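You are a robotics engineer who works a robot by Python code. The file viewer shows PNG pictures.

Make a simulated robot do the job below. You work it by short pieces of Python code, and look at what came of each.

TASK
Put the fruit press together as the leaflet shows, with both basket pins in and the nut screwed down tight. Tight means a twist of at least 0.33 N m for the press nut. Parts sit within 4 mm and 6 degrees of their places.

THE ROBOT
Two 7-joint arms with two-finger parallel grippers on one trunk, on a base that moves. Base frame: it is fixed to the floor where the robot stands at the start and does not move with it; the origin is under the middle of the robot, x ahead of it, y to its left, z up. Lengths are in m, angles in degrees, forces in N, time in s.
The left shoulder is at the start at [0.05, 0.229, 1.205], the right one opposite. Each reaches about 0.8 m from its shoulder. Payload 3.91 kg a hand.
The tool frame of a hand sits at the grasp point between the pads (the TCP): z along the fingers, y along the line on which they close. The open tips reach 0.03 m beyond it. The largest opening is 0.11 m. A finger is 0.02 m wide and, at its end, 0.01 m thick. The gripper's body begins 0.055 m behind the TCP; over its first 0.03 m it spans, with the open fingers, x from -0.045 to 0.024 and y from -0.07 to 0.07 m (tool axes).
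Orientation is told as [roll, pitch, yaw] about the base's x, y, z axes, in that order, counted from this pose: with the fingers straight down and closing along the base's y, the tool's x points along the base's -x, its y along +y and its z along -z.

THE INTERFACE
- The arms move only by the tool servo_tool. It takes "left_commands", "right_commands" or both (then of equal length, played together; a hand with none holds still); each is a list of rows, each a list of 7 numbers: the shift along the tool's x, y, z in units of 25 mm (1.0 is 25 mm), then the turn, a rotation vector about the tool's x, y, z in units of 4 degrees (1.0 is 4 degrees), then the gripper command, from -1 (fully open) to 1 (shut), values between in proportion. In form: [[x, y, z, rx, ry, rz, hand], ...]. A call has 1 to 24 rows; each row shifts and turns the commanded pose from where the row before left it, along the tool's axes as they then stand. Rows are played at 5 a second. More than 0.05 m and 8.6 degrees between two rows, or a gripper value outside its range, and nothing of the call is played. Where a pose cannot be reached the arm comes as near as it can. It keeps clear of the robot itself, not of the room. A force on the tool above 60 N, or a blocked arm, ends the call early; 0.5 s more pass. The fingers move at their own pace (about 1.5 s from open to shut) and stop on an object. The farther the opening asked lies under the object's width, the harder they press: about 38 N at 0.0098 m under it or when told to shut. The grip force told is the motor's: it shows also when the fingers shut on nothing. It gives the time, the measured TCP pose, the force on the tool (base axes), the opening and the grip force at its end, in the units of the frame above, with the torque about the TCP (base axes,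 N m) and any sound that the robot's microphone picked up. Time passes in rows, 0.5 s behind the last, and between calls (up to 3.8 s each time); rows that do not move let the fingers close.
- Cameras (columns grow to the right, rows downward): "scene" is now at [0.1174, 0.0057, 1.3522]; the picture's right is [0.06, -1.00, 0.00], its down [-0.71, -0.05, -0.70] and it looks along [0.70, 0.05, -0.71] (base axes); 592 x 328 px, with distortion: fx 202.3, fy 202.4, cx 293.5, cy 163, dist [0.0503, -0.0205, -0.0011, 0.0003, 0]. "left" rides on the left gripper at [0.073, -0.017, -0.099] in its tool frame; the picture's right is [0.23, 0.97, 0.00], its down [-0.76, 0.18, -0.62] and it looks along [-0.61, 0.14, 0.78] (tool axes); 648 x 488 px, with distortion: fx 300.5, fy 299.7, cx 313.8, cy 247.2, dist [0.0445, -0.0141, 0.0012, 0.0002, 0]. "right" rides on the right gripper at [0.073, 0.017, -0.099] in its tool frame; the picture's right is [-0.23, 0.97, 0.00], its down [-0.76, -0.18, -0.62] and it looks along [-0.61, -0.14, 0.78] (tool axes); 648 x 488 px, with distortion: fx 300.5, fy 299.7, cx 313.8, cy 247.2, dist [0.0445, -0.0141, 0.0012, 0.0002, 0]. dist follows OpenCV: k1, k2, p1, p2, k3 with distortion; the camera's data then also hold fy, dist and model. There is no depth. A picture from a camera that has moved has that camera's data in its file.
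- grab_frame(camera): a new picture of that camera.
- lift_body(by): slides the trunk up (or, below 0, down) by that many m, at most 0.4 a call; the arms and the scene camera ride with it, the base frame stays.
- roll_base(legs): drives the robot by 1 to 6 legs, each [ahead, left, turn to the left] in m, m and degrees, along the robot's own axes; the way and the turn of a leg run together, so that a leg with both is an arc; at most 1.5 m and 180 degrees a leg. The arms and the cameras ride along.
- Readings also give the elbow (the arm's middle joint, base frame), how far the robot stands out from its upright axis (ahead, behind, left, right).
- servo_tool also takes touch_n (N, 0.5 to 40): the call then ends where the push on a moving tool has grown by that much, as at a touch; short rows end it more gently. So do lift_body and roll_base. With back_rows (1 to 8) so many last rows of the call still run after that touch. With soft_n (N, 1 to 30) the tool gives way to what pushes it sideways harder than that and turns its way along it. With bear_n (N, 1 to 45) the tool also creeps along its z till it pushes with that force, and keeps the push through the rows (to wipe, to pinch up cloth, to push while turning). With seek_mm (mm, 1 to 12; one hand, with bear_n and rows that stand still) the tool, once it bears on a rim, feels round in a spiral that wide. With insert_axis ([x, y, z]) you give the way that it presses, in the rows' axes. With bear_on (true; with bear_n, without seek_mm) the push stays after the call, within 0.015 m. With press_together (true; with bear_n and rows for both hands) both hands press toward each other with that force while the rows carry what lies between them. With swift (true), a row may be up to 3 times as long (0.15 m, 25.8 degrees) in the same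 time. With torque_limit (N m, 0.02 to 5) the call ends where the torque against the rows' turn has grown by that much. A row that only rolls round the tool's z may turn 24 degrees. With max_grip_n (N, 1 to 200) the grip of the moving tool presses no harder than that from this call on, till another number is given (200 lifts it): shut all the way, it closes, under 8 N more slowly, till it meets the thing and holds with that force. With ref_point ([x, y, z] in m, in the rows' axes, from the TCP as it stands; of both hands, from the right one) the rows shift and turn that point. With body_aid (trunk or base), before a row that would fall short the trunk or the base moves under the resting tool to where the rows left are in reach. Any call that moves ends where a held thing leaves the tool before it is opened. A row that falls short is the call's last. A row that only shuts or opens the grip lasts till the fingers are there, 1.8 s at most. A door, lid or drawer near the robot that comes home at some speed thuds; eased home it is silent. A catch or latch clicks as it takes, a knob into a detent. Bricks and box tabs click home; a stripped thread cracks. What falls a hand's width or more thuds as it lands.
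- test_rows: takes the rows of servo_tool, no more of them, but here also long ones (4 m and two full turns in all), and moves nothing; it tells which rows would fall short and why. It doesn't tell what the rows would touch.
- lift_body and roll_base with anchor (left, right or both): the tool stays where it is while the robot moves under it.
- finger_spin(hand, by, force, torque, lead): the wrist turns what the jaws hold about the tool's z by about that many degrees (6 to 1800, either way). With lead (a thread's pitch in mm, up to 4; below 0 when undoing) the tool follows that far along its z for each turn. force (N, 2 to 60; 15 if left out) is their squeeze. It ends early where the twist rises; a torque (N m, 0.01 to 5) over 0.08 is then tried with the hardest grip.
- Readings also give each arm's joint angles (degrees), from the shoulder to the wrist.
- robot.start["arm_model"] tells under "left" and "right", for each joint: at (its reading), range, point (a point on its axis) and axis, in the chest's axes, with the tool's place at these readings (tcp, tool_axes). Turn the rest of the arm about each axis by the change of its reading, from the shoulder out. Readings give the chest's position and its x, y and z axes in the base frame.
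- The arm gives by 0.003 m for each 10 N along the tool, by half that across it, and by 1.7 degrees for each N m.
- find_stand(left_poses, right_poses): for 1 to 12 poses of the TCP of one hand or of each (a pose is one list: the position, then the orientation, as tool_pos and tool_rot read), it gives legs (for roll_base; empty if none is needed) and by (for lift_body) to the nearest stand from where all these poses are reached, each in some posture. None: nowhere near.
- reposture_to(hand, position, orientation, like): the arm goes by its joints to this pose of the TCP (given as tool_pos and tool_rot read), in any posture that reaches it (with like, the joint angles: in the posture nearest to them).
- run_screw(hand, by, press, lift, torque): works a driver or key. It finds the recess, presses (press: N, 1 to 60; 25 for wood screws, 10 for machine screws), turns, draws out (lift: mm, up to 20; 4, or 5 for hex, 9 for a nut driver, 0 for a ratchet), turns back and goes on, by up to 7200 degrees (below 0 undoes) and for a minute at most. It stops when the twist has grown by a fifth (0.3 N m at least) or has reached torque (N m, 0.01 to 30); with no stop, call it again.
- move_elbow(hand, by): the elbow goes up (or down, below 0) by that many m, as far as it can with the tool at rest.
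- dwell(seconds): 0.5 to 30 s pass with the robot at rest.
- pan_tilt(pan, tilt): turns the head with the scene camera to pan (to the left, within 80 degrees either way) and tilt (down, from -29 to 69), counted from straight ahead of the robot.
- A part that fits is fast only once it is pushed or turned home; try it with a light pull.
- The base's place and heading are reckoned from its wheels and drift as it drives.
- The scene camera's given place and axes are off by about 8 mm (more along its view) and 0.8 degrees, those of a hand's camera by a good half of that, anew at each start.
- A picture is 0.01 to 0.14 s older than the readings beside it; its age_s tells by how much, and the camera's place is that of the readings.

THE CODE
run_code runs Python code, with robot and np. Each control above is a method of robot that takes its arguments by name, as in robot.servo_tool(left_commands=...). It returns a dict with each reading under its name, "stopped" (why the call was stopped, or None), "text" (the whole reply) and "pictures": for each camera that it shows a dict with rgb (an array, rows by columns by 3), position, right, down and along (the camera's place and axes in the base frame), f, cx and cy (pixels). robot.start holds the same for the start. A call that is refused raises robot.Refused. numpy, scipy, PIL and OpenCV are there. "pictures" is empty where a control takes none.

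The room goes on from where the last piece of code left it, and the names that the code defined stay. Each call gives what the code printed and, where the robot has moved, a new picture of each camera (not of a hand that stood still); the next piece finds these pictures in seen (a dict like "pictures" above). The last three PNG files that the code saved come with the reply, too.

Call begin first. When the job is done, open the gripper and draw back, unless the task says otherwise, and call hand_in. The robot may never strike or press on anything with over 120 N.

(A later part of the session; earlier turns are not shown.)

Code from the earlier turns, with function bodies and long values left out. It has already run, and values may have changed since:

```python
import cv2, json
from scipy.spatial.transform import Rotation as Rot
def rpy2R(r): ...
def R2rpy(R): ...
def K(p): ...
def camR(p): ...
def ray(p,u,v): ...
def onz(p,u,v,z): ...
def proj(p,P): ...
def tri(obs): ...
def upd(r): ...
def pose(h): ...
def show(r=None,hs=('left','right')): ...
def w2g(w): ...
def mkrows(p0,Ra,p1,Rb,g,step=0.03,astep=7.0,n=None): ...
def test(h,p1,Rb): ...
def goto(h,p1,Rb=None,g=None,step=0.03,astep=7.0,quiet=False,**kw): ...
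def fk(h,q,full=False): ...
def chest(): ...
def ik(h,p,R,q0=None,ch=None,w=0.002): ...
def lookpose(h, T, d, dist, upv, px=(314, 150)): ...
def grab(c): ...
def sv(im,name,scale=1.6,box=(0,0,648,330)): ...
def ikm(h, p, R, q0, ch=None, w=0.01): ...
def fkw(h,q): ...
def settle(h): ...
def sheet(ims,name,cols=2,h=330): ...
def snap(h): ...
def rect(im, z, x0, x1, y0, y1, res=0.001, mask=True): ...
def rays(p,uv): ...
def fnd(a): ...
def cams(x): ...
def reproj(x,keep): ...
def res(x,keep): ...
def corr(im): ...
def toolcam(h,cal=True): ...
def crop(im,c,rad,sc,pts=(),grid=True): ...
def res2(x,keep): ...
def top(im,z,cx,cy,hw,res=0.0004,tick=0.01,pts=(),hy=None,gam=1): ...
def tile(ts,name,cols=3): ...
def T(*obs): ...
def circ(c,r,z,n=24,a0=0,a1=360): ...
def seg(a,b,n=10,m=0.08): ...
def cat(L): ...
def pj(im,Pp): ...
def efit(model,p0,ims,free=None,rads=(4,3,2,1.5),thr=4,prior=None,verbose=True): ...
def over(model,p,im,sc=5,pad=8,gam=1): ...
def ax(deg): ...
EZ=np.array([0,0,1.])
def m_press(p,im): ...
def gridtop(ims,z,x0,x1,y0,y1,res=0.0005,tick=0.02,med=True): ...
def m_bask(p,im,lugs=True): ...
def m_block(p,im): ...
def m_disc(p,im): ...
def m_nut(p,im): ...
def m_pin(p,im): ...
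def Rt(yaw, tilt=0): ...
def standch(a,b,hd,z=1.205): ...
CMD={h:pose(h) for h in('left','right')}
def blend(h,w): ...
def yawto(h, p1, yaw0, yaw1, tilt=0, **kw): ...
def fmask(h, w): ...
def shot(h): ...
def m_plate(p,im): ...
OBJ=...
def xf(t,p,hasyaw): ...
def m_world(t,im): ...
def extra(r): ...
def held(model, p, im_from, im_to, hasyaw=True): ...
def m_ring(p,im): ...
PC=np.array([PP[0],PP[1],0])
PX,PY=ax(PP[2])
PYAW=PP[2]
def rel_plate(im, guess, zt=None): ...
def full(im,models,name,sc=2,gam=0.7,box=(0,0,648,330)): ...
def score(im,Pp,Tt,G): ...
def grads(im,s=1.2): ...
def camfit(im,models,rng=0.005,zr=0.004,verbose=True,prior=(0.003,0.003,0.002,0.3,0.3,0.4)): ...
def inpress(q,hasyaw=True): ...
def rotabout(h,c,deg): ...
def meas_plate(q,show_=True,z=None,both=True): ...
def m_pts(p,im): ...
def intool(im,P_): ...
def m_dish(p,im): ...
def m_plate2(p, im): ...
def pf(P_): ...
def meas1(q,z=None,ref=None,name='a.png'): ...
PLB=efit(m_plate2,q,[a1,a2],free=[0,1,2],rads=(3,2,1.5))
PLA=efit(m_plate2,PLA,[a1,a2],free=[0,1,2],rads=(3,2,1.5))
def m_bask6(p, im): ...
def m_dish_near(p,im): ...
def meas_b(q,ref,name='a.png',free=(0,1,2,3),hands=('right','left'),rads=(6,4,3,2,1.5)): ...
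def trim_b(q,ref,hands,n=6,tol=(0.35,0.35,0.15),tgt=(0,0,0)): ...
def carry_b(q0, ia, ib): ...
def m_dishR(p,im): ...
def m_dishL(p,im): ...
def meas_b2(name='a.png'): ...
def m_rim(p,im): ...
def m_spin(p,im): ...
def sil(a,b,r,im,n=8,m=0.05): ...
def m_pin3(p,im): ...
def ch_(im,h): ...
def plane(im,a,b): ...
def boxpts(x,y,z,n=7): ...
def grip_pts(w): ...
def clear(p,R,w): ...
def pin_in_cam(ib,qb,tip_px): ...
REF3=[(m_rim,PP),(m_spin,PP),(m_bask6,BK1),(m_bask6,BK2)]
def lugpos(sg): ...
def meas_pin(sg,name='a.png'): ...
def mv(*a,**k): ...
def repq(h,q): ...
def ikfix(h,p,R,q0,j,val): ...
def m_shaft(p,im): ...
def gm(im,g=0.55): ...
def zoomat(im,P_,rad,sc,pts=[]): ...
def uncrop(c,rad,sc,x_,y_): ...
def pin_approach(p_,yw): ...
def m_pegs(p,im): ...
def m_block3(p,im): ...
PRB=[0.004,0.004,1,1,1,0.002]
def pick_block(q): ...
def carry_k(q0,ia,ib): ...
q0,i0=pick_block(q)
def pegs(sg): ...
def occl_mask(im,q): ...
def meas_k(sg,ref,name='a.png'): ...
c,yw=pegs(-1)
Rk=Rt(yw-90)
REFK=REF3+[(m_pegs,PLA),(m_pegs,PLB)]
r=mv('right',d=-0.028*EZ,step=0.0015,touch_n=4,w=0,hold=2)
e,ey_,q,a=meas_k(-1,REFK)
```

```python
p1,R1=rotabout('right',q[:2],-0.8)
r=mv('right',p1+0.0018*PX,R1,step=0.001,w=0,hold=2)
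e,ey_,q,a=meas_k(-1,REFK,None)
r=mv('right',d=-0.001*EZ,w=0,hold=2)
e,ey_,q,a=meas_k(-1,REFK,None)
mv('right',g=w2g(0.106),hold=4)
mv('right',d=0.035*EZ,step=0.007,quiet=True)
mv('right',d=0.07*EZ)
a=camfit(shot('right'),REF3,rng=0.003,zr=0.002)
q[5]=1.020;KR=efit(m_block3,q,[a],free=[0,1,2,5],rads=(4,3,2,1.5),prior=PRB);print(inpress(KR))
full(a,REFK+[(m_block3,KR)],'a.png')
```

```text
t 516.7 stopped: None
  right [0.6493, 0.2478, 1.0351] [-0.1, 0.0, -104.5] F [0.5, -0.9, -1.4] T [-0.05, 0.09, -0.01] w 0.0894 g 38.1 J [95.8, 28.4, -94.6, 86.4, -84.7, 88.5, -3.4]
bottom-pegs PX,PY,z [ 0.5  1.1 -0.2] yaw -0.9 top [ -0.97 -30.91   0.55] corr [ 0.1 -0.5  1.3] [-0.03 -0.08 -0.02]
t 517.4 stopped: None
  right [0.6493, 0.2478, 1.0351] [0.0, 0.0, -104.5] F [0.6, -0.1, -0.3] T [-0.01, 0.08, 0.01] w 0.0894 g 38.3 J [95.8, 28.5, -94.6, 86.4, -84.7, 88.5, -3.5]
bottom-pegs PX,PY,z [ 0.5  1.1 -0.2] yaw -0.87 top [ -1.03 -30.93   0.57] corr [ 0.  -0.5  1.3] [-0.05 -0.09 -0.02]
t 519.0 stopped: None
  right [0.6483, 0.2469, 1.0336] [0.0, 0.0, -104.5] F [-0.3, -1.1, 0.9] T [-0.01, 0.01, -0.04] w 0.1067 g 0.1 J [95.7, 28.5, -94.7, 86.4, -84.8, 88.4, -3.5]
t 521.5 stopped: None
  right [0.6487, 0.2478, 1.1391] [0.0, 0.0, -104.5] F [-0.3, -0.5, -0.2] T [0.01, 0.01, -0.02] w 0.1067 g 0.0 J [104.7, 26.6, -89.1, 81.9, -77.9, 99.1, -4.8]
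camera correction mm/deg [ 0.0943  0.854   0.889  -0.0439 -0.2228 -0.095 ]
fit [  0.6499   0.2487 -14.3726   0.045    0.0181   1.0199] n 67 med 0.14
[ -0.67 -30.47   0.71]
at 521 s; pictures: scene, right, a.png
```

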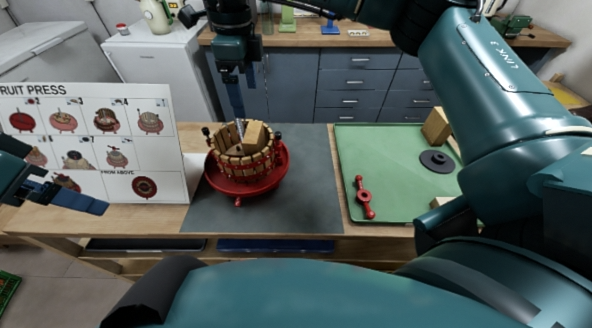

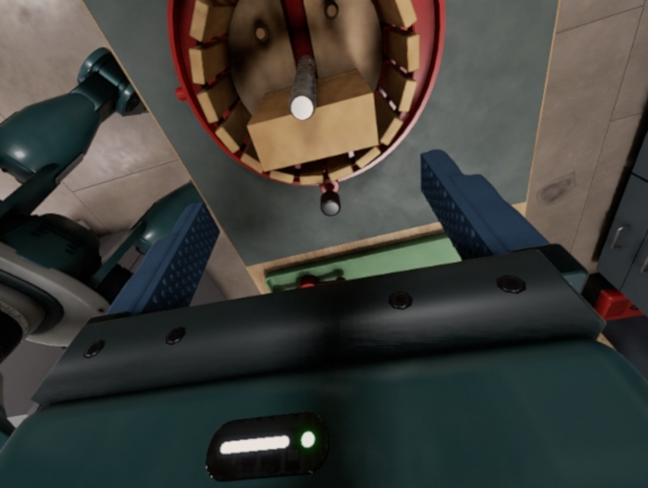

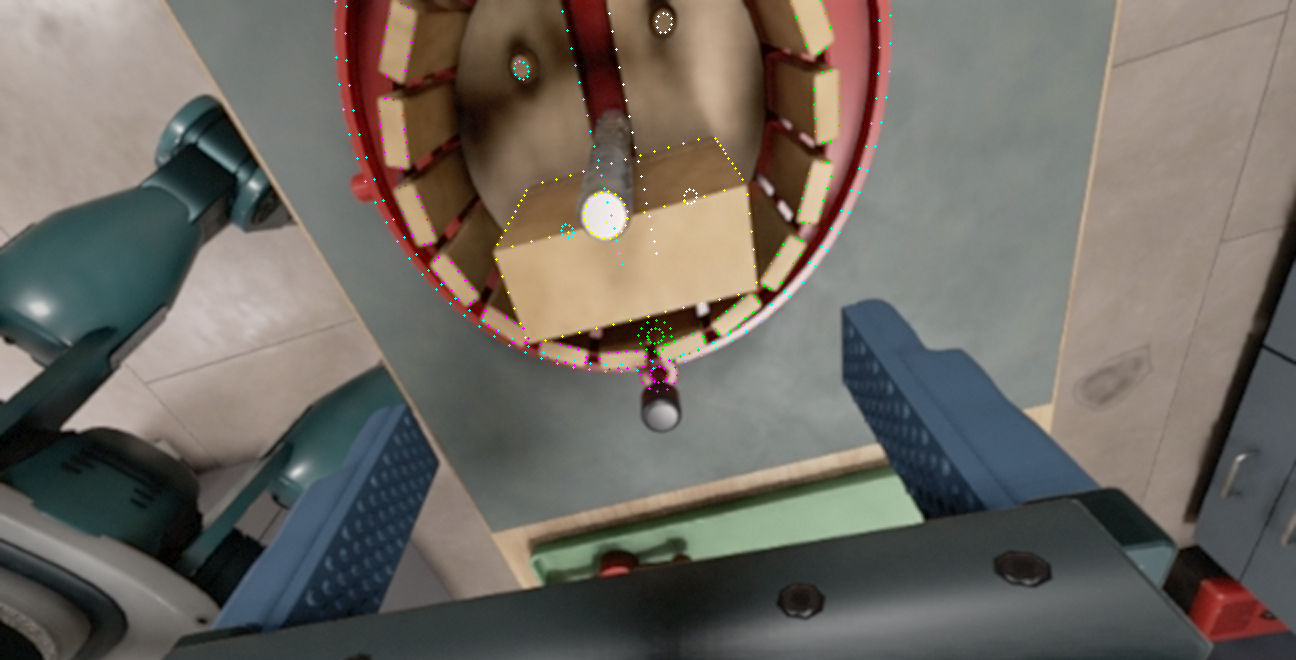

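```python
import inspect
print(OBJ)
print(pose('right'),pose('left'))
```

```text
{'press': (<function m_press at 0x7fdcfc1f6700>, array([  0.6584,   0.278 , -15.0786,   0.094 ,   0.9163,   0.0041,
         0.1221,   0.9182,   0.1177,   0.007 ,   0.0651,   0.9103,
         1.0641,   0.006 ]), True), 'pA': (<function m_plate at 0x7fdcfbd9f240>, array([   0.4949,   -0.0482, -102.4781,    0.07  ,    0.0092,    0.8802]), True), 'pB': (<function m_plate at 0x7fdcfbd9f240>, array([  0.7115,  -0.0954, -11.3137,   0.0702,   0.0091,   0.8795]), True), 'b1': (<function m_bask at 0x7fdcfc1f76a0>, array([  0.5932,  -0.1165, -11.3466,   0.0721,   0.0801,   0.9569,
         0.0103,  19.975 ,   0.0939,   0.9411,   0.897 ,   0.0042,
         0.0088]), True), 'b2': (<function m_bask at 0x7fdcfc1f76a0>, array([  0.4593,  -0.2291, -11.1321,   0.0721,   0.0802,   0.9571,
         0.0103,  19.964 ,   0.0938,   0.9412,   0.8973,   0.0041,
         0.0089]), True), 'k1': (<function m_block at 0x7fdcfc1f71a0>, array([  0.7057,  -0.292 , -11.2472,   0.045 ,   0.0181,   0.9625]), True), 'k2': (<function m_block at 0x7fdcfc1f71a0>, array([  0.6922,  -0.3604, -11.527 ,   0.0451,   0.0181,   0.9624]), True), 'disc': (<function m_disc at 0x7fdcfc1f6980>, array([ 0.5854, -0.3085,  0.0497,  0.8704,  0.0181,  0.0087,  0.8876]), False), 'nut': (<function m_nut at 0x7fdcfc1f7240>, array([ 0.4958, -0.022 , -7.9083,  0.0187,  0.0082,  0.8869,  0.0569,
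        0.0048,  0.8945]), True), 'n1': (<function m_pin at 0x7fdcfc1f7920>, array([ 0.4322, -0.2126,  0.0073,  0.9813]), False), 'n2': (<function m_pin at 0x7fdcfc1f7920>, array([ 0.4184, -0.2805,  0.0075,  0.9819]), False)}
(array([0.6487, 0.2478, 1.1391]), array([[ 0.2504,  0.9681,  0.    ],
       [ 0.9681, -0.2504,  0.    ],
       [ 0.    ,  0.    , -1.    ]])) (array([0.4592, 0.5293, 1.1038]), array([[-0.8733,  0.4269,  0.2347],
       [ 0.4128,  0.9043, -0.109 ],
       [-0.2588,  0.0017, -0.9659]]))
at 521 s; pictures: none, as the robot has not moved
```

```python
r=mv('right',[0.64,0.15,1.15],Rt(-110),step=0.025)
r=mv('right',[0.68,0.05,1.13],Rt(-130),step=0.025);show(r,('right',))
q=OBJ['k2'][1].copy()
r=mv('right',[0.69,-0.12,1.08],Rt(-115),step=0.025);show(r,('right',))
r=mv('right',[q[0],q[1]+0.04,1.06],Rt(q[2]-90),g=-1,step=0.025,hold=2);show(r,('right',))
im=shot('right');q=efit(m_block,q,[im],free=[0,1,2],rads=(6,4,2));full(im,[(m_block,q)],'a.png')
```

```text
t 522.8 stopped: None
  right [0.6383, 0.1502, 1.1512] [0.1, 0.0, -109.7] F [0.1, -0.6, -0.7] T [0.01, 0.02, -0.02] w 0.1067 g 0.0 J [106.3, 43.2, -87.9, 94.0, -77.1, 102.3, -3.4]
t 524.3 stopped: None
  right [0.6808, 0.0519, 1.1328] [0.0, -0.1, -130.3] F [1.0, -0.5, 0.3] T [0.02, 0.01, 0.03] w 0.1067 g 0.1 J [106.0, 54.0, -91.4, 88.7, -80.7, 102.0, 0.2]
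t 524.3 stopped: None
  right [0.6808, 0.0519, 1.1328] [0.0, -0.1, -130.3] F [1.0, -0.5, 0.3] T [0.02, 0.01, 0.03] w 0.1067 g 0.1 J [106.0, 54.0, -91.4, 88.7, -80.7, 102.0, 0.2]
t 526.5 stopped: None
  right [0.6918, -0.1205, 1.0802] [-0.2, -0.1, -115.1] F [0.1, 0.0, 0.5] T [0.02, -0.02, 0.02] w 0.1067 g 0.1 J [100.9, 72.1, -92.7, 82.5, -87.5, 98.1, -40.1]
t 526.5 stopped: None
  right [0.6918, -0.1205, 1.0802] [-0.2, -0.1, -115.1] F [0.1, 0.0, 0.5] T [0.02, -0.02, 0.02] w 0.1067 g 0.1 J [100.9, 72.1, -92.7, 82.5, -87.5, 98.1, -40.1]
t 528.8 stopped: None
  right [0.6923, -0.3203, 1.0601] [-0.3, 0.0, -101.8] F [-0.1, 0.2, -0.3] T [0.0, 0.02, 0.01] w 0.11 g 0.0 J [97.5, 74.1, -90.8, 46.8, -92.9, 96.2, -91.3]
t 528.8 stopped: None
  right [0.6923, -0.3203, 1.0601] [-0.3, 0.0, -101.8] F [-0.1, 0.2, -0.3] T [0.0, 0.02, 0.01] w 0.11 g 0.0 J [97.5, 74.1, -90.8, 46.8, -92.9, 96.2, -91.3]
fit [  0.6936  -0.3606 -11.0771   0.0451   0.0181   0.9624] n 36 med 0.08
at 529 s; pictures: scene, right, a.png
```

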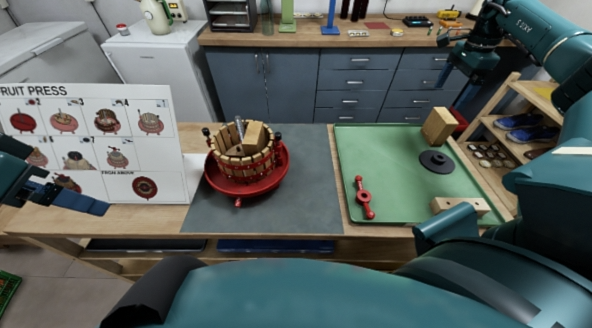

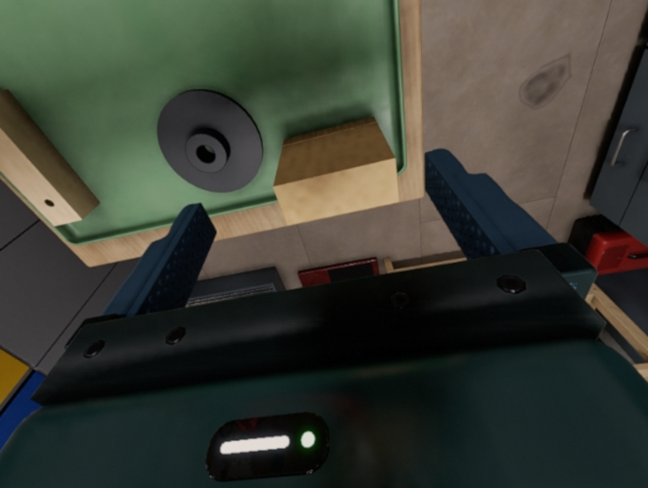

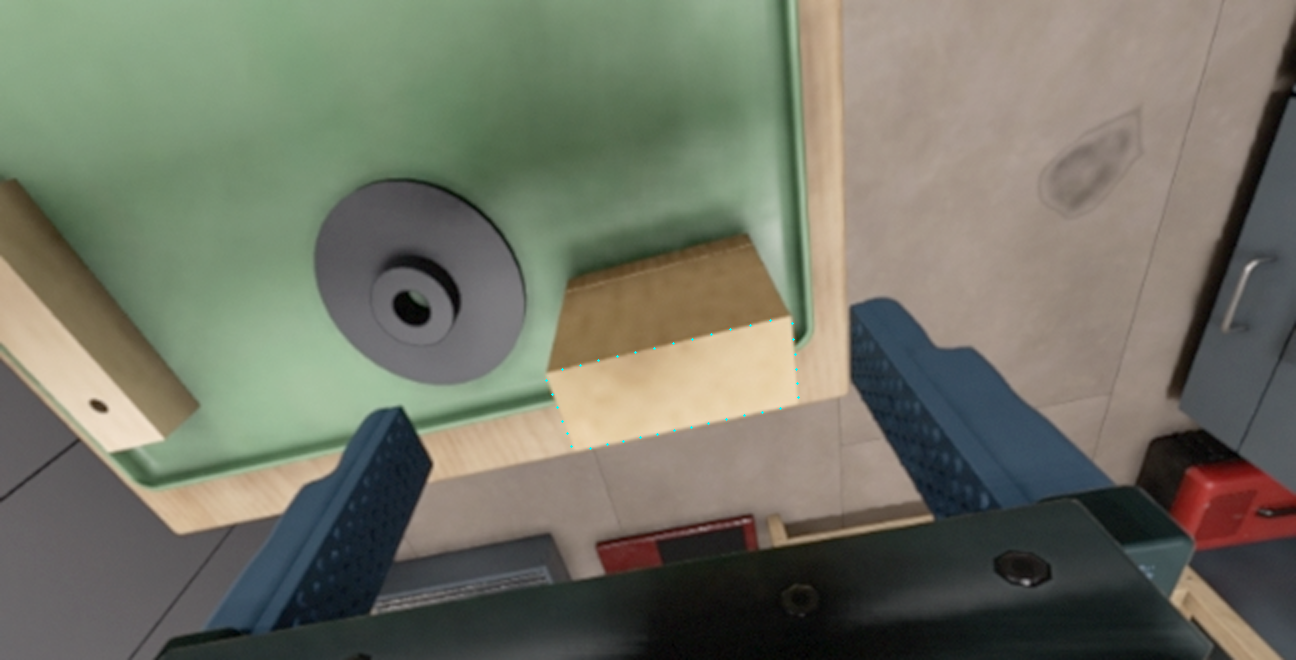

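```python
q0,i0=pick_block(q);show(None,('right',))
```

```text
t 530.3 stopped: None
  right [0.6947, -0.362, 1.0059] [0.4, 0.1, -101.3] F [0.2, -0.1, 0.3] T [-0.02, 0.01, 0.01] w 0.11 g 0.1 J [88.6, 69.0, -91.0, 29.6, -88.2, 88.1, -103.7]
fit [  0.693   -0.3618 -11.3915   0.0451   0.0181   0.9612] n 71 med 0.15
block top in tool [-0.0002 -0.0012  0.0448]
t 532.1 stopped: None
  right [0.6917, -0.3595, 0.978] [0.4, 0.1, -101.3] F [-0.1, 0.4, 0.2] T [-0.01, 0.02, 0.01] w 0.11 g 0.1 J [83.6, 69.0, -90.5, 30.1, -85.5, 84.5, -103.4]
t 533.9 stopped: None
  right [0.6918, -0.3595, 0.9781] [0.4, 0.0, -100.8] F [0.3, 0.2, 0.8] T [0.01, 0.02, -0.01] w 0.0895 g 38.0 J [83.7, 69.0, -90.5, 30.0, -85.5, 84.5, -104.0]
Traceback (most recent call last):
  File "code121", line 1, in <module>
    q0,i0=pick_block(q);show(None,('right',))
          ~~~~~~~~~~^^^
  File "code113", line 10, in pick_block
    i0=shot('right');q0=efit(m_block3,q,[i0],free=[0,1,2,5],rads=(5,3,2,1.5),prior=PRB);print('gripped',intool(i0,[q0[0],q0[1],q0[5]]))
                        ~~~~^^^^^^^^^^^^^^^^^^^^^^^^^^^^^^^^^^^^^^^^^^^^^^^^^^^^^^^^^^^
  File "code31", line 35, in efit
    so=least_squares(f,p[free],loss='cauchy',f_scale=max(0.4,rad/4),x_scale='jac');p[free]=so.x
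  File "code31", line 32, in f
    r=np.concatenate([((pj(im,model(q,im)[0])[ok]-tg)*n).sum(1) for im,(ok,n,tg) in zip(ims,obs)])
                        ~~~~~~~~~~~~~~~~~~~~~^^^^
IndexError: boolean index did not match indexed array along axis 0; size of axis is 84 but size of corresponding boolean axis is 68
at 534 s; pictures: scene, right
```

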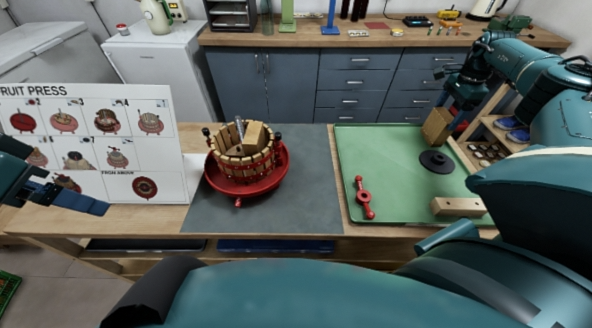

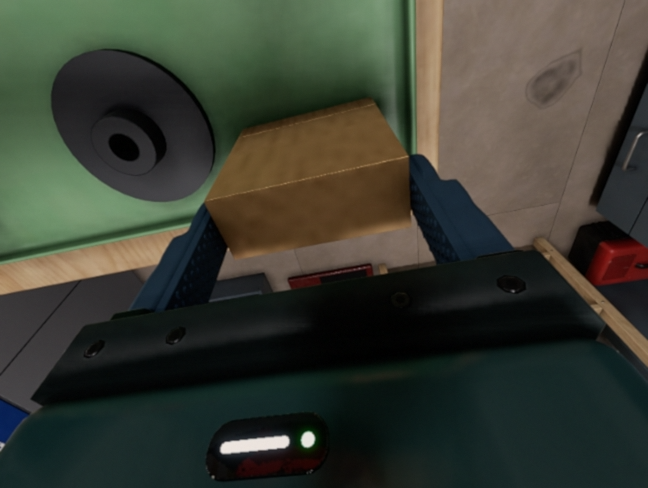

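```python
def m_block4(p,im):
    cx,cy,yaw,hl,hw,zt=p[:6];c=np.array([cx,cy,zt]);ex,ey=ax(yaw);L=[m_block(p,im)]
    v=im['position']-c;H_=0.1*EZ;sy=np.sign(v@ey)
    for a_ in(-1,1): L.append(seg(c+a_*hl*ex+sy*hw*ey,c+a_*hl*ex+sy*hw*ey-H_,10))
    L.append(seg(c-hl*ex+sy*hw*ey-H_,c+hl*ex+sy*hw*ey-H_,12))
    return cat(L)
i0=shot('right');q0=efit(m_block4,q,[i0],free=[0,1,2,5],rads=(7,5,3,2,1.5),prior=PRB);print('gripped',intool(i0,[q0[0],q0[1],q0[5]]))
mv('right',d=[0,0,0.02],step=0.005,hold=2)
i1=shot('right');tile([full(i0,[(m_block4,q0)],None,3,box=(150,60,520,330)),full(i1,[(m_block4,carry_k(q0,i0,i1)[0])],None,3,box=(150,60,520,330))],'a.png',1)
```

```text
fit [  0.6919  -0.3602 -11.1991   0.0451   0.0181   0.9619] n 61 med 0.16
gripped [-0.0011 -0.0001  0.0156]
t 535.2 stopped: None
  right [0.6918, -0.3619, 0.9975] [0.4, 0.0, -100.8] F [0.3, 0.4, -2.4] T [0.03, 0.0, 0.0] w 0.0895 g 38.2 J [86.9, 70.0, -90.4, 31.4, -87.7, 87.0, -103.4]
at 535 s; pictures: scene, right, a.png
```

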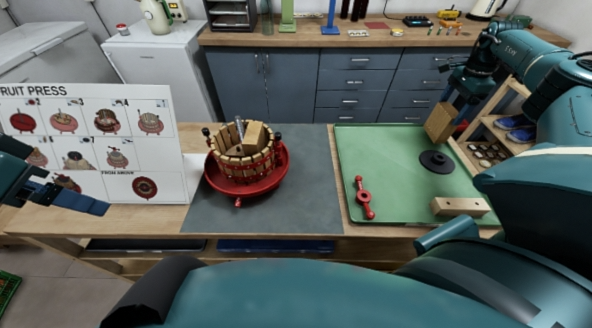

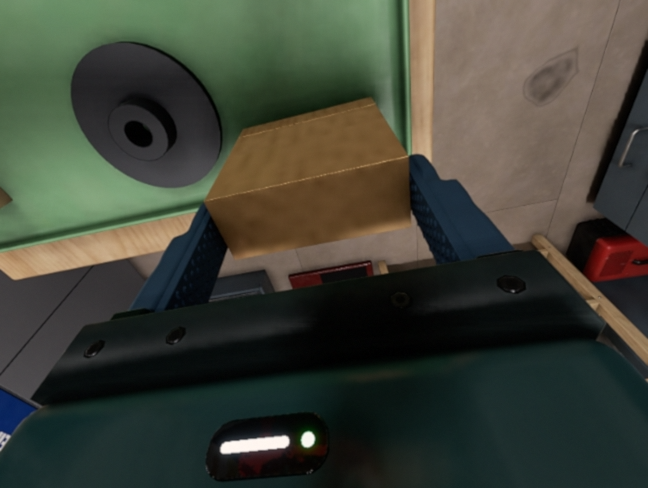

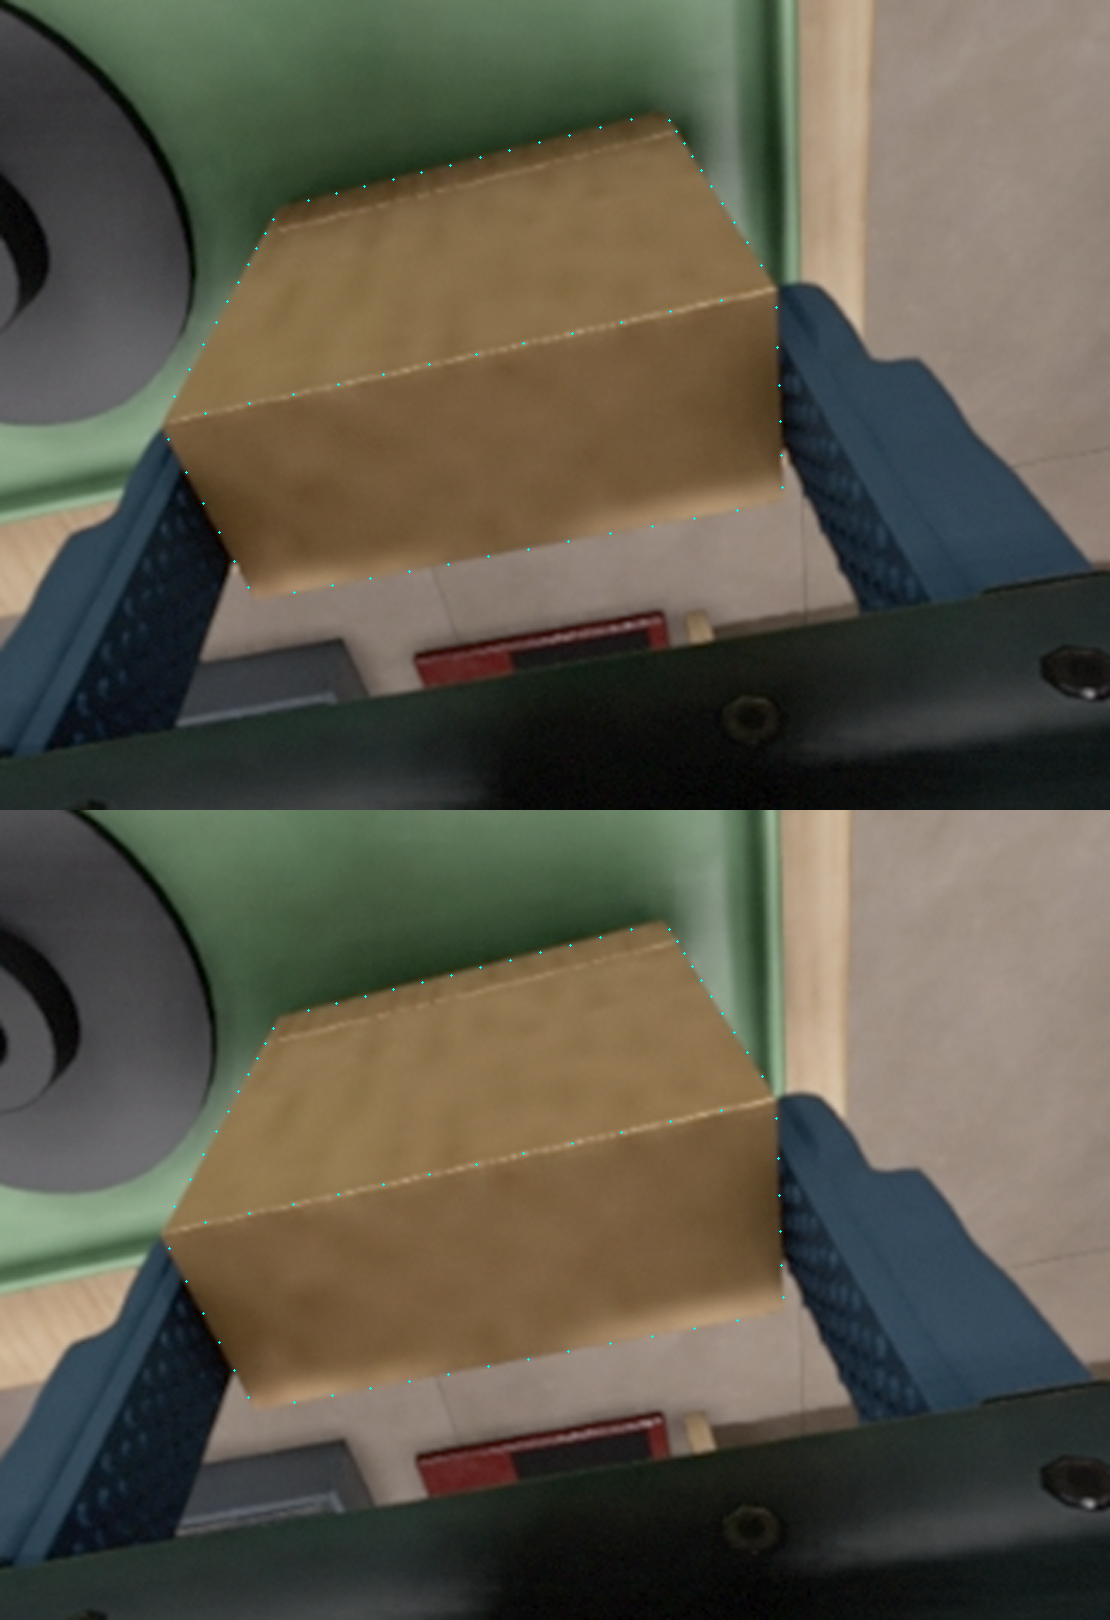

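```python
c,yw=pegs(1);Rk=Rt(yw-90);print(c,yw)
for z in (1.20,1.15,1.135,1.10,1.06,1.036):
    print(z,clear(np.array([c[0],c[1],z]),Rk,0.106))
mv('right',d=[0,0.01,0.05],step=0.015,quiet=True)
r=mv('right',[0.69,-0.22,1.08],Rk,step=0.02)
r=mv('right',[0.64,0.05,1.16],Rk,step=0.02,hold=2)
```

```text
[0.6656 0.3094 0.    ] -13.63133574070264
1.2 {'body': (159, 191, 257), 'box': (191, 190, 262), 'cam': (153, 225, 281), 'wrist': (202, 251, 317), 'fing': (119, 114, 170)}
1.15 {'body': (122, 141, 207), 'box': (162, 140, 213), 'cam': (104, 178, 230), 'wrist': (156, 201, 267), 'fing': (112, 73, 120)}
1.135 {'body': (113, 126, 192), 'box': (155, 125, 198), 'cam': (89, 164, 216), 'wrist': (143, 186, 253), 'fing': (112, 63, 105)}
1.1 {'body': (98, 91, 158), 'box': (145, 90, 164), 'cam': (55, 133, 181), 'wrist': (114, 151, 218), 'fing': (111, 50, 70)}
1.06 {'body': (93, 51, 118), 'box': (141, 50, 126), 'cam': (23, 102, 141), 'wrist': (87, 111, 178), 'fing': (105, 50, 30)}
1.036 {'body': (92, 27, 93), 'box': (140, 26, 104), 'cam': (19, 86, 117), 'wrist': (76, 87, 154), 'fing': (103, 50, 6)}
t 538.5 stopped: None
  right [0.689, -0.2184, 1.08] [-0.1, -0.2, -103.7] F [-0.1, -0.2, -2.6] T [-0.02, 0.0, -0.01] w 0.0895 g 37.9 J [96.5, 76.5, -86.2, 70.5, -92.1, 100.2, -68.0]
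t 542.0 stopped: None
  right [0.6397, 0.0483, 1.1577] [0.0, -0.2, -103.7] F [-0.1, -0.7, -1.4] T [0.0, 0.02, 0.01] w 0.0895 g 37.8 J [103.7, 58.1, -82.3, 97.8, -79.7, 108.2, -19.9]
at 542 s; pictures: scene, right
```

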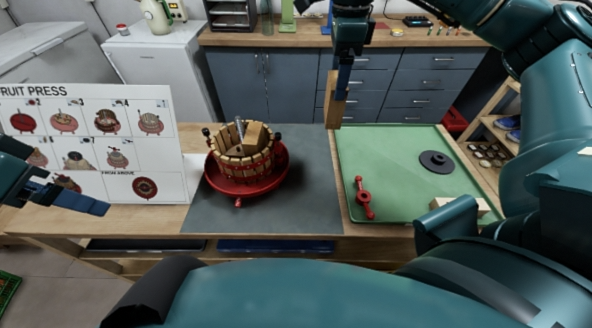

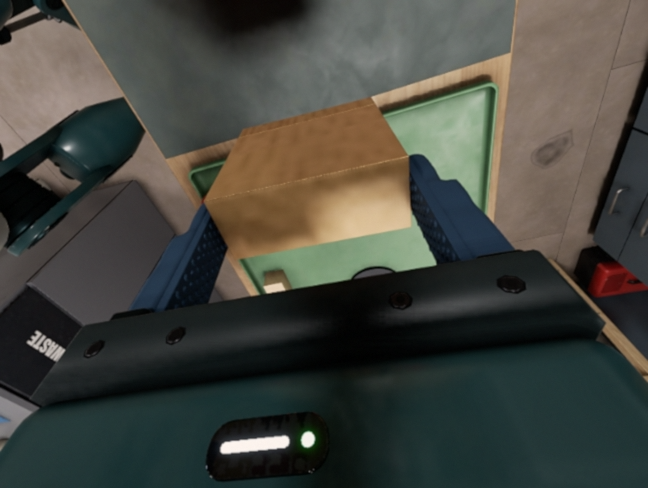

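```python
r=mv('right',[0.65,0.15,1.21],Rk,step=0.02)
r=mv('right',[c[0],c[1]+0.002,1.21],Rk,step=0.02,hold=1)
r=mv('right',[c[0],c[1],1.135],Rk,step=0.01,hold=2,touch_n=4)
REFK2=REFK+[(m_block,KR)]
e,ey_,q,a=meas_k(1,REFK)
```

```text
t 543.8 stopped: None
  right [0.6518, 0.1504, 1.2079] [0.0, -0.1, -103.8] F [-0.2, -0.3, -2.2] T [0.03, -0.02, 0.03] w 0.0895 g 38.2 J [115.7, 39.4, -93.3, 85.0, -70.9, 104.7, -14.4]
t 546.1 stopped: None
  right [0.6673, 0.3103, 1.2101] [0.0, -0.2, -103.7] F [-0.5, -0.4, -1.7] T [0.02, 0.02, -0.01] w 0.0895 g 38.2 J [112.6, 10.1, -92.3, 57.2, -71.9, 103.5, -13.1]
t 549.6 stopped: None
  right [0.6674, 0.3087, 1.1344] [0.0, -0.2, -103.7] F [-0.1, 0.6, -2.1] T [0.0, -0.01, 0.0] w 0.0895 g 37.9 J [106.8, 14.1, -96.1, 66.6, -74.2, 94.9, -9.6]
bottom-pegs PX,PY,z [ 1.2 -0.8 99.8] yaw -0.56 top [ 0.4  31.74  0.89] corr [-0.3 -0.   0.7] [-0.09 -0.29  0.  ]
at 550 s; pictures: scene, right, a.png
```

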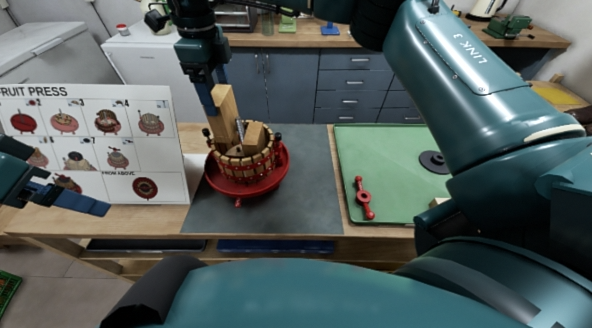

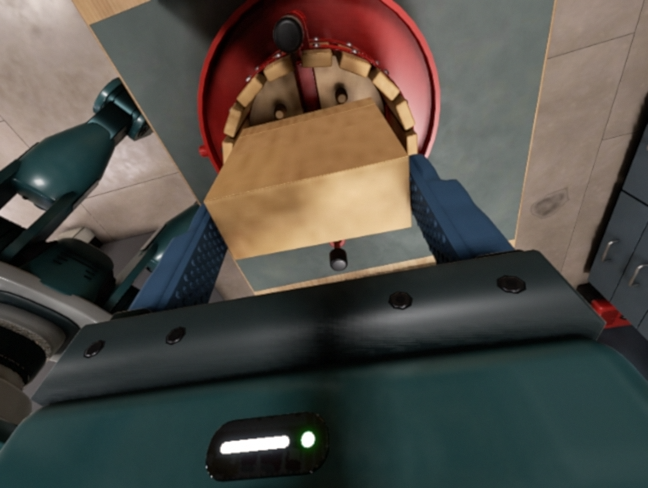

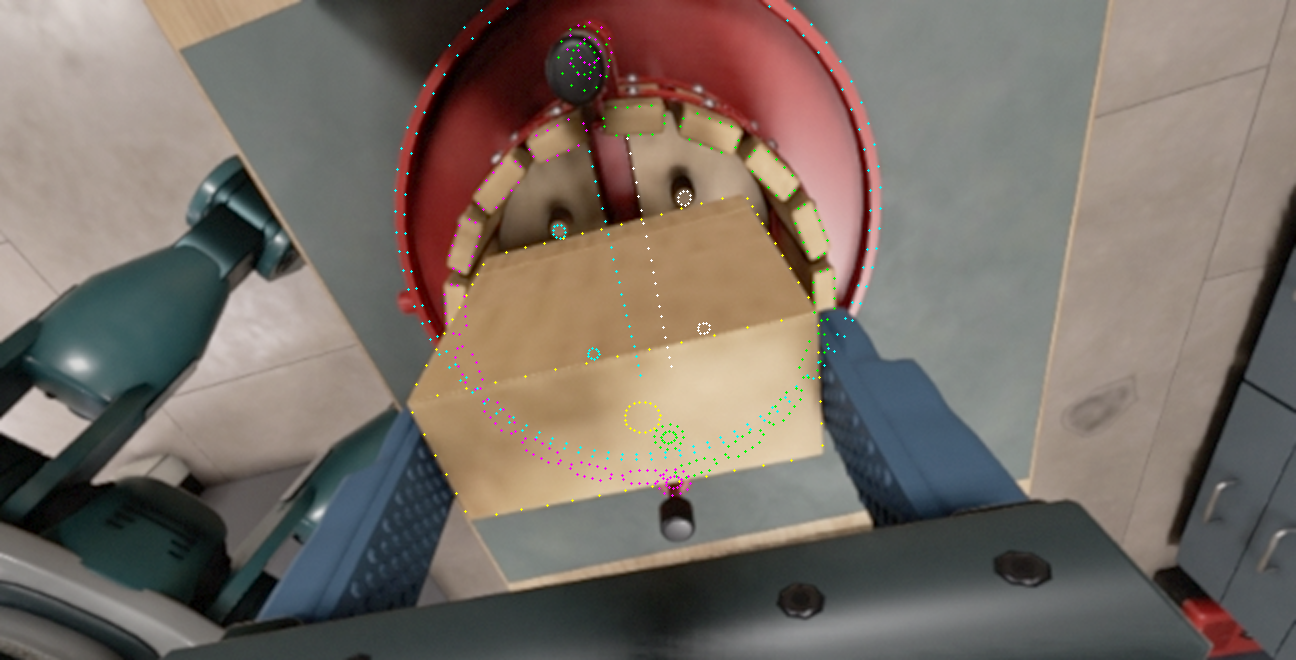

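```python
p,R=CMD['right'];Q=Rot.from_euler('z',0.3,degrees=True).as_matrix()
r=mv('right',p+np.array([-e[0],-e[1],-0.03]),Q@R,step=0.005,touch_n=4,hold=2)
e,ey_,q,a=meas_k(1,REFK,None)
if not r['stopped'] and np.hypot(*e[:2])<0.003:
    r=mv('right',d=[-e[0]*0.7,-e[1]*0.7,-(e[2]-0.022)],step=0.004,touch_n=4,hold=2)
    e,ey_,q,a=meas_k(1,REFK)
```

```text
t 551.6 stopped: None
  right [0.6651, 0.3105, 1.1039] [-0.1, -0.1, -103.3] F [0.3, -0.4, -1.9] T [0.01, -0.04, 0.01] w 0.0895 g 37.9 J [104.2, 14.6, -97.1, 68.8, -75.9, 92.0, -8.7]
bottom-pegs PX,PY,z [-1.   0.7 70. ] yaw -0.05 top [-1.81 33.08  1.39] corr [0.2 0.3 1.2] [-0.03 -0.2   0.1 ]
t 554.6 stopped: None
  right [0.6662, 0.3117, 1.0564] [-0.1, -0.2, -103.3] F [0.7, 0.4, -2.4] T [-0.03, 0.02, -0.02] w 0.0895 g 37.9 J [99.9, 15.1, -99.0, 70.6, -78.8, 87.4, -7.8]
bottom-pegs PX,PY,z [-0.7  1.6 21.4] yaw -0.02 top [-1.51 34.06  1.43] corr [-0.2 -0.  -0.1] [ 0.   -0.12  0.07]
at 555 s; pictures: scene, right, a.png
```

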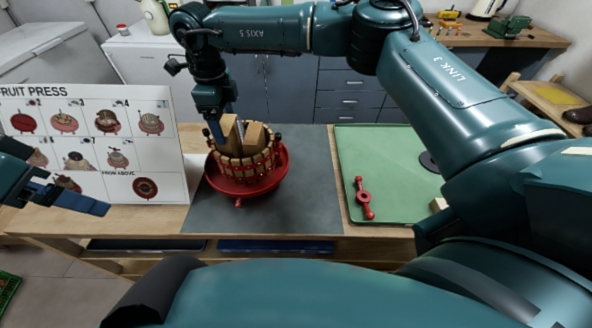

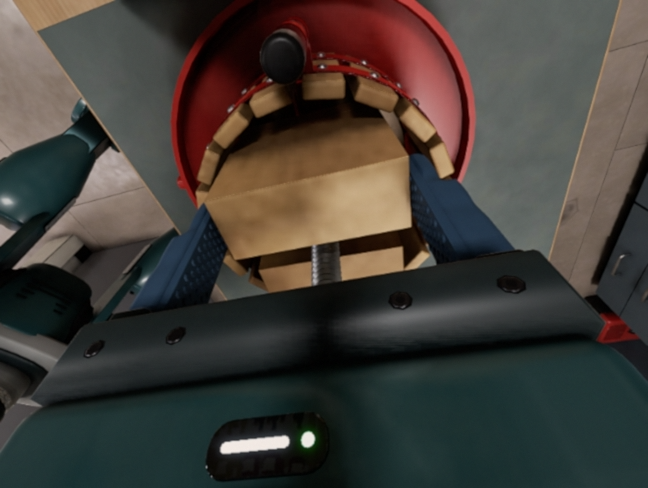

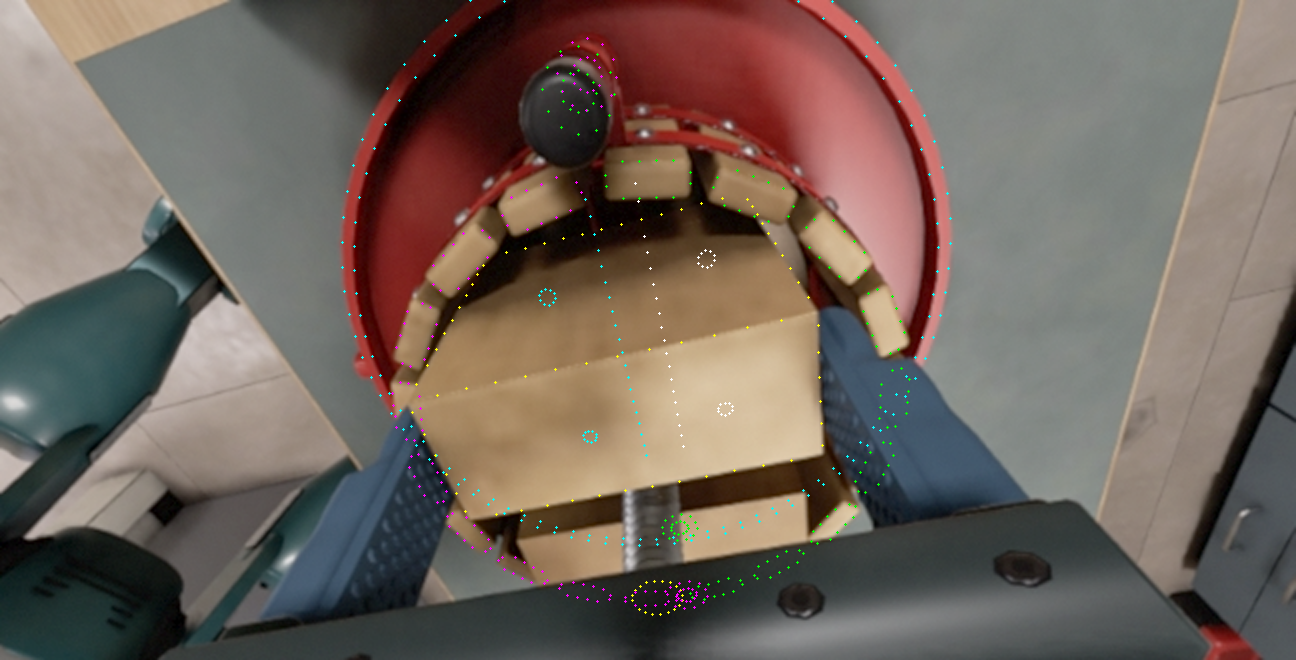

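```python
for it in range(4):
    if np.hypot(*e[:2])<0.0007: break
    r=mv('right',d=[-e[0]*0.7,-e[1]*0.7,0],step=0.002,hold=2,quiet=True)
    e,ey_,q,a=meas_k(1,REFK,None)
if np.hypot(*e[:2])<0.001:
    r=mv('right',d=[0,0,-(e[2]+0.002)],step=0.0015,touch_n=4,hold=2);print(extra(r))
    e,ey_,q,a=meas_k(1,REFK)
```

```text
bottom-pegs PX,PY,z [-0.6  0.7 21.7] yaw -0.01 top [-1.38 33.21  1.43] corr [-0.4  0.6  0.3] [-0.07 -0.2   0.03]
bottom-pegs PX,PY,z [-0.3 -0.6 21.1] yaw -0.03 top [-1.08 31.88  1.42] corr [0.6 0.5 0.6] [ 0.03 -0.23  0.03]
bottom-pegs PX,PY,z [ 1.1 -0.6 21.6] yaw -0.11 top [ 0.35 31.82  1.34] corr [ 0.9 -0.   0.8] [-0.03 -0.26  0.01]
bottom-pegs PX,PY,z [-0.5  0.8 21.7] yaw -0.04 top [-1.31 33.29  1.41] corr [-0.1 -0.6 -0.2] [-0.06 -0.15  0.09]
   >> ["stopped in row 18 (right hand): the force on the tool changed by as much as was asked; the commanded pose now lies on the row's line, as far along as the tool got"]
t 561.8 stopped: stopped in row 18 (right hand): the force on the tool changed by as much as was asked; the commanded pose now lies on the row's line, as far along as the tool got
  right [0.6659, 0.3103, 1.0342] [0.3, -0.1, -103.4] F [0.9, -0.5, -2.0] T [0.02, 0.01, 0.02] w 0.0895 g 37.6 J [98.0, 15.4, -99.9, 71.5, -80.4, 85.2, -7.2]
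["stopped in row 18 (right hand): the force on the tool changed by as much as was asked; the commanded pose now lies on the row's line, as far along as the tool got"]
bottom-pegs PX,PY,z [ 0.2  1.  -0.2] yaw -0.04 top [-1.16 33.29  1.41] corr [-0.   0.6  1.4] [ 0.07 -0.2   0.08]
at 562 s; pictures: scene, right, a.png
```

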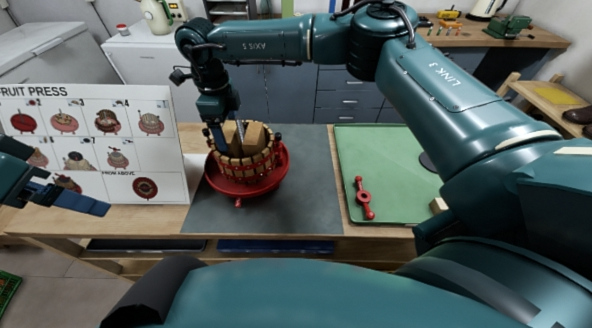

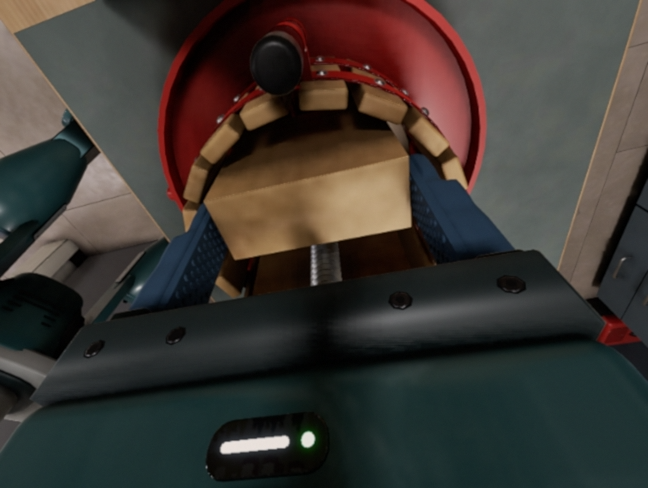

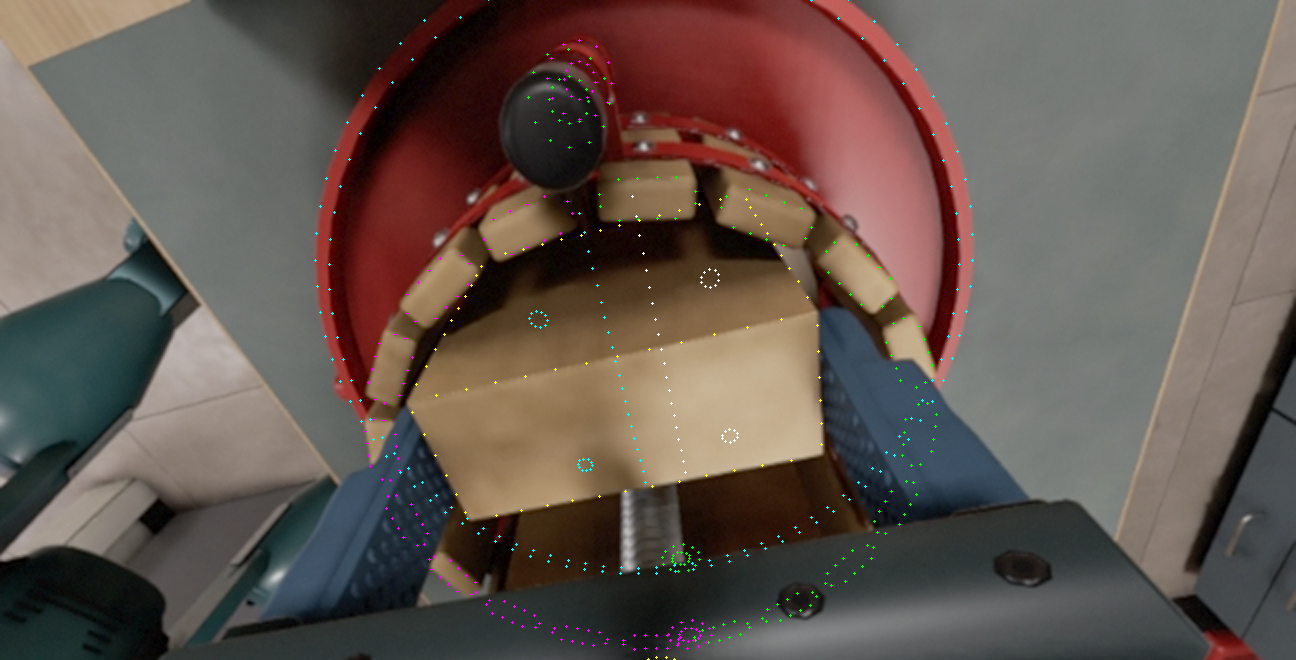

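```python
r=mv('right',g=w2g(0.104),hold=4)
r=mv('right',d=[0,0,0.03],step=0.005,touch_n=4)
r=mv('right',d=[0,0,0.07],step=0.015,hold=2)
r=mv('right',[PC[0]-0.005,PC[1]-0.02,1.15],Rt(-105),step=0.015,hold=2)
im=shot('right');a=camfit(im,REFK[:4],rng=0.004,zr=0.003)
KL=efit(m_block,q,[a],free=[0,1,2,5],rads=(4,3,2,1.5));KR2=efit(m_block,KR,[a],free=[0,1,2,5],rads=(4,3,2,1.5))
print(inpress(KL),inpress(KR2))
full(a,REFK[:4]+[(m_block,KL),(m_block,KR2)],'a.png')
```

```text
t 563.2 stopped: None
  right [0.6659, 0.3103, 1.0341] [0.3, -0.1, -103.4] F [0.1, 0.1, 0.6] T [0.01, -0.04, -0.01] w 0.1046 g 0.0 J [98.0, 15.3, -99.9, 71.4, -80.4, 85.2, -7.3]
t 564.8 stopped: None
  right [0.6654, 0.3115, 1.0642] [0.3, -0.1, -103.4] F [-0.1, -0.1, -0.1] T [0.0, -0.02, 0.0] w 0.1046 g 0.0 J [100.5, 15.3, -98.4, 70.9, -78.8, 88.1, -7.6]
t 566.5 stopped: None
  right [0.6634, 0.312, 1.1357] [0.3, -0.1, -103.4] F [0.6, -0.2, 0.7] T [0.04, 0.0, -0.02] w 0.1046 g 0.0 J [106.4, 13.8, -95.0, 66.7, -75.2, 95.4, -9.4]
t 567.9 stopped: None
  right [0.654, 0.2592, 1.1514] [0.1, -0.1, -104.8] F [0.1, -0.2, 0.0] T [-0.01, 0.03, -0.02] w 0.1046 g 0.1 J [108.4, 24.1, -94.1, 78.0, -74.3, 96.8, -6.5]
camera correction mm/deg [ 0.9038 -0.0047 -0.0135 -0.055  -0.0967 -0.099 ]
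fit [  0.666    0.311  -13.8218   0.0451   0.0181   1.0201] n 32 med 0.1
fit [  0.65     0.2489 -14.271    0.045    0.0181   1.0204] n 34 med 0.11
[-1.23 33.84  1.26] [ -0.56 -30.26   0.81]
at 568 s; pictures: scene, right, a.png
```

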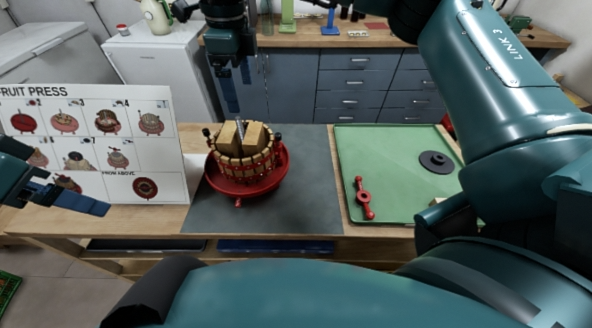

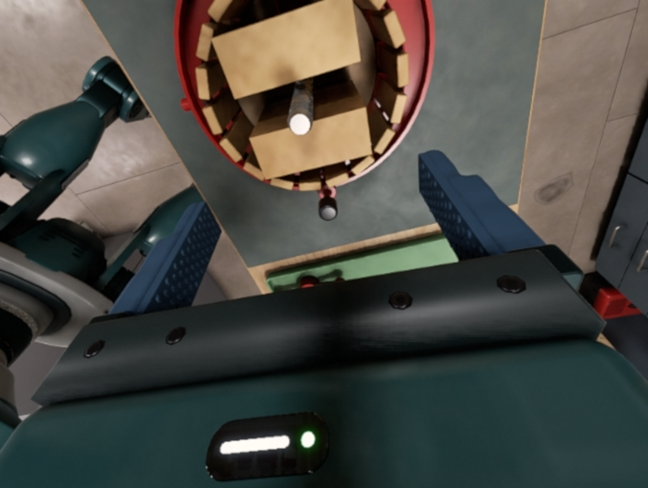

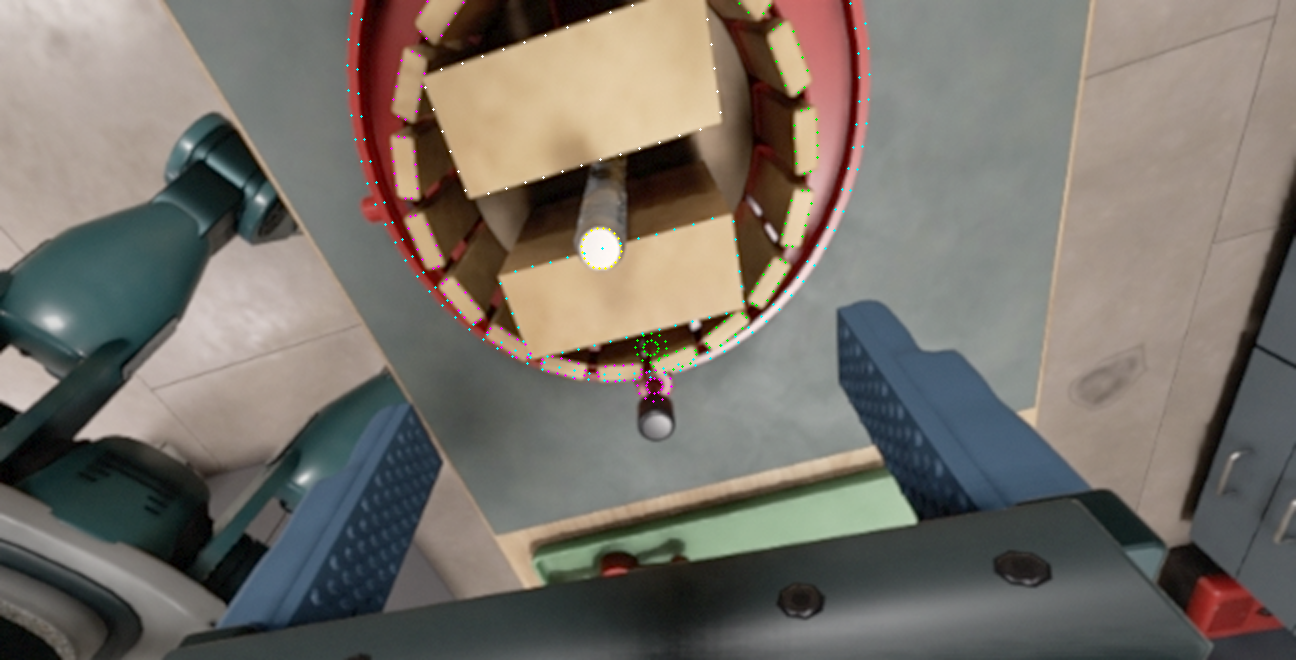

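```python
r=mv('right',[0.64,0.15,1.15],Rt(-110),step=0.025,quiet=True)
r=mv('right',[0.68,0.05,1.13],Rt(-130),step=0.025)
qd=OBJ['disc'][1].copy()
r=mv('right',[0.67,-0.12,1.06],Rt(-115),step=0.025)
r=mv('right',[qd[0],qd[1]+0.02,0.99],Rt(-105),g=w2g(0.07),step=0.02,hold=3)
im=shot('right');qd=efit(m_disc,qd,[im],free=[0,1],rads=(8,5,3,2));full(im,[(m_disc,qd)],'a.png')
```

```text
t 571.2 stopped: None
  right [0.6798, 0.0484, 1.1306] [-0.1, -0.1, -130.0] F [-0.3, -1.3, -0.2] T [0.02, -0.01, -0.03] w 0.1046 g 0.1 J [111.0, 54.6, -99.3, 89.6, -77.8, 98.2, -0.7]
t 573.3 stopped: None
  right [0.6718, -0.12, 1.0605] [-0.1, 0.0, -115.0] F [0.0, -0.6, 0.4] T [0.0, 0.01, -0.01] w 0.1046 g 0.0 J [104.5, 75.9, -100.0, 88.4, -86.4, 94.3, -38.1]
t 576.1 stopped: None
  right [0.5852, -0.2864, 0.9894] [-0.1, -0.1, -105.0] F [-0.4, -0.3, -0.2] T [0.02, 0.03, 0.02] w 0.0701 g 0.1 J [97.2, 98.4, -101.1, 86.6, -90.9, 86.1, -72.3]
fit [ 0.5856 -0.3084  0.0497  0.8704  0.0181  0.0087  0.8876] n 69 med 0.2
at 576 s; pictures: scene, right, a.png
```

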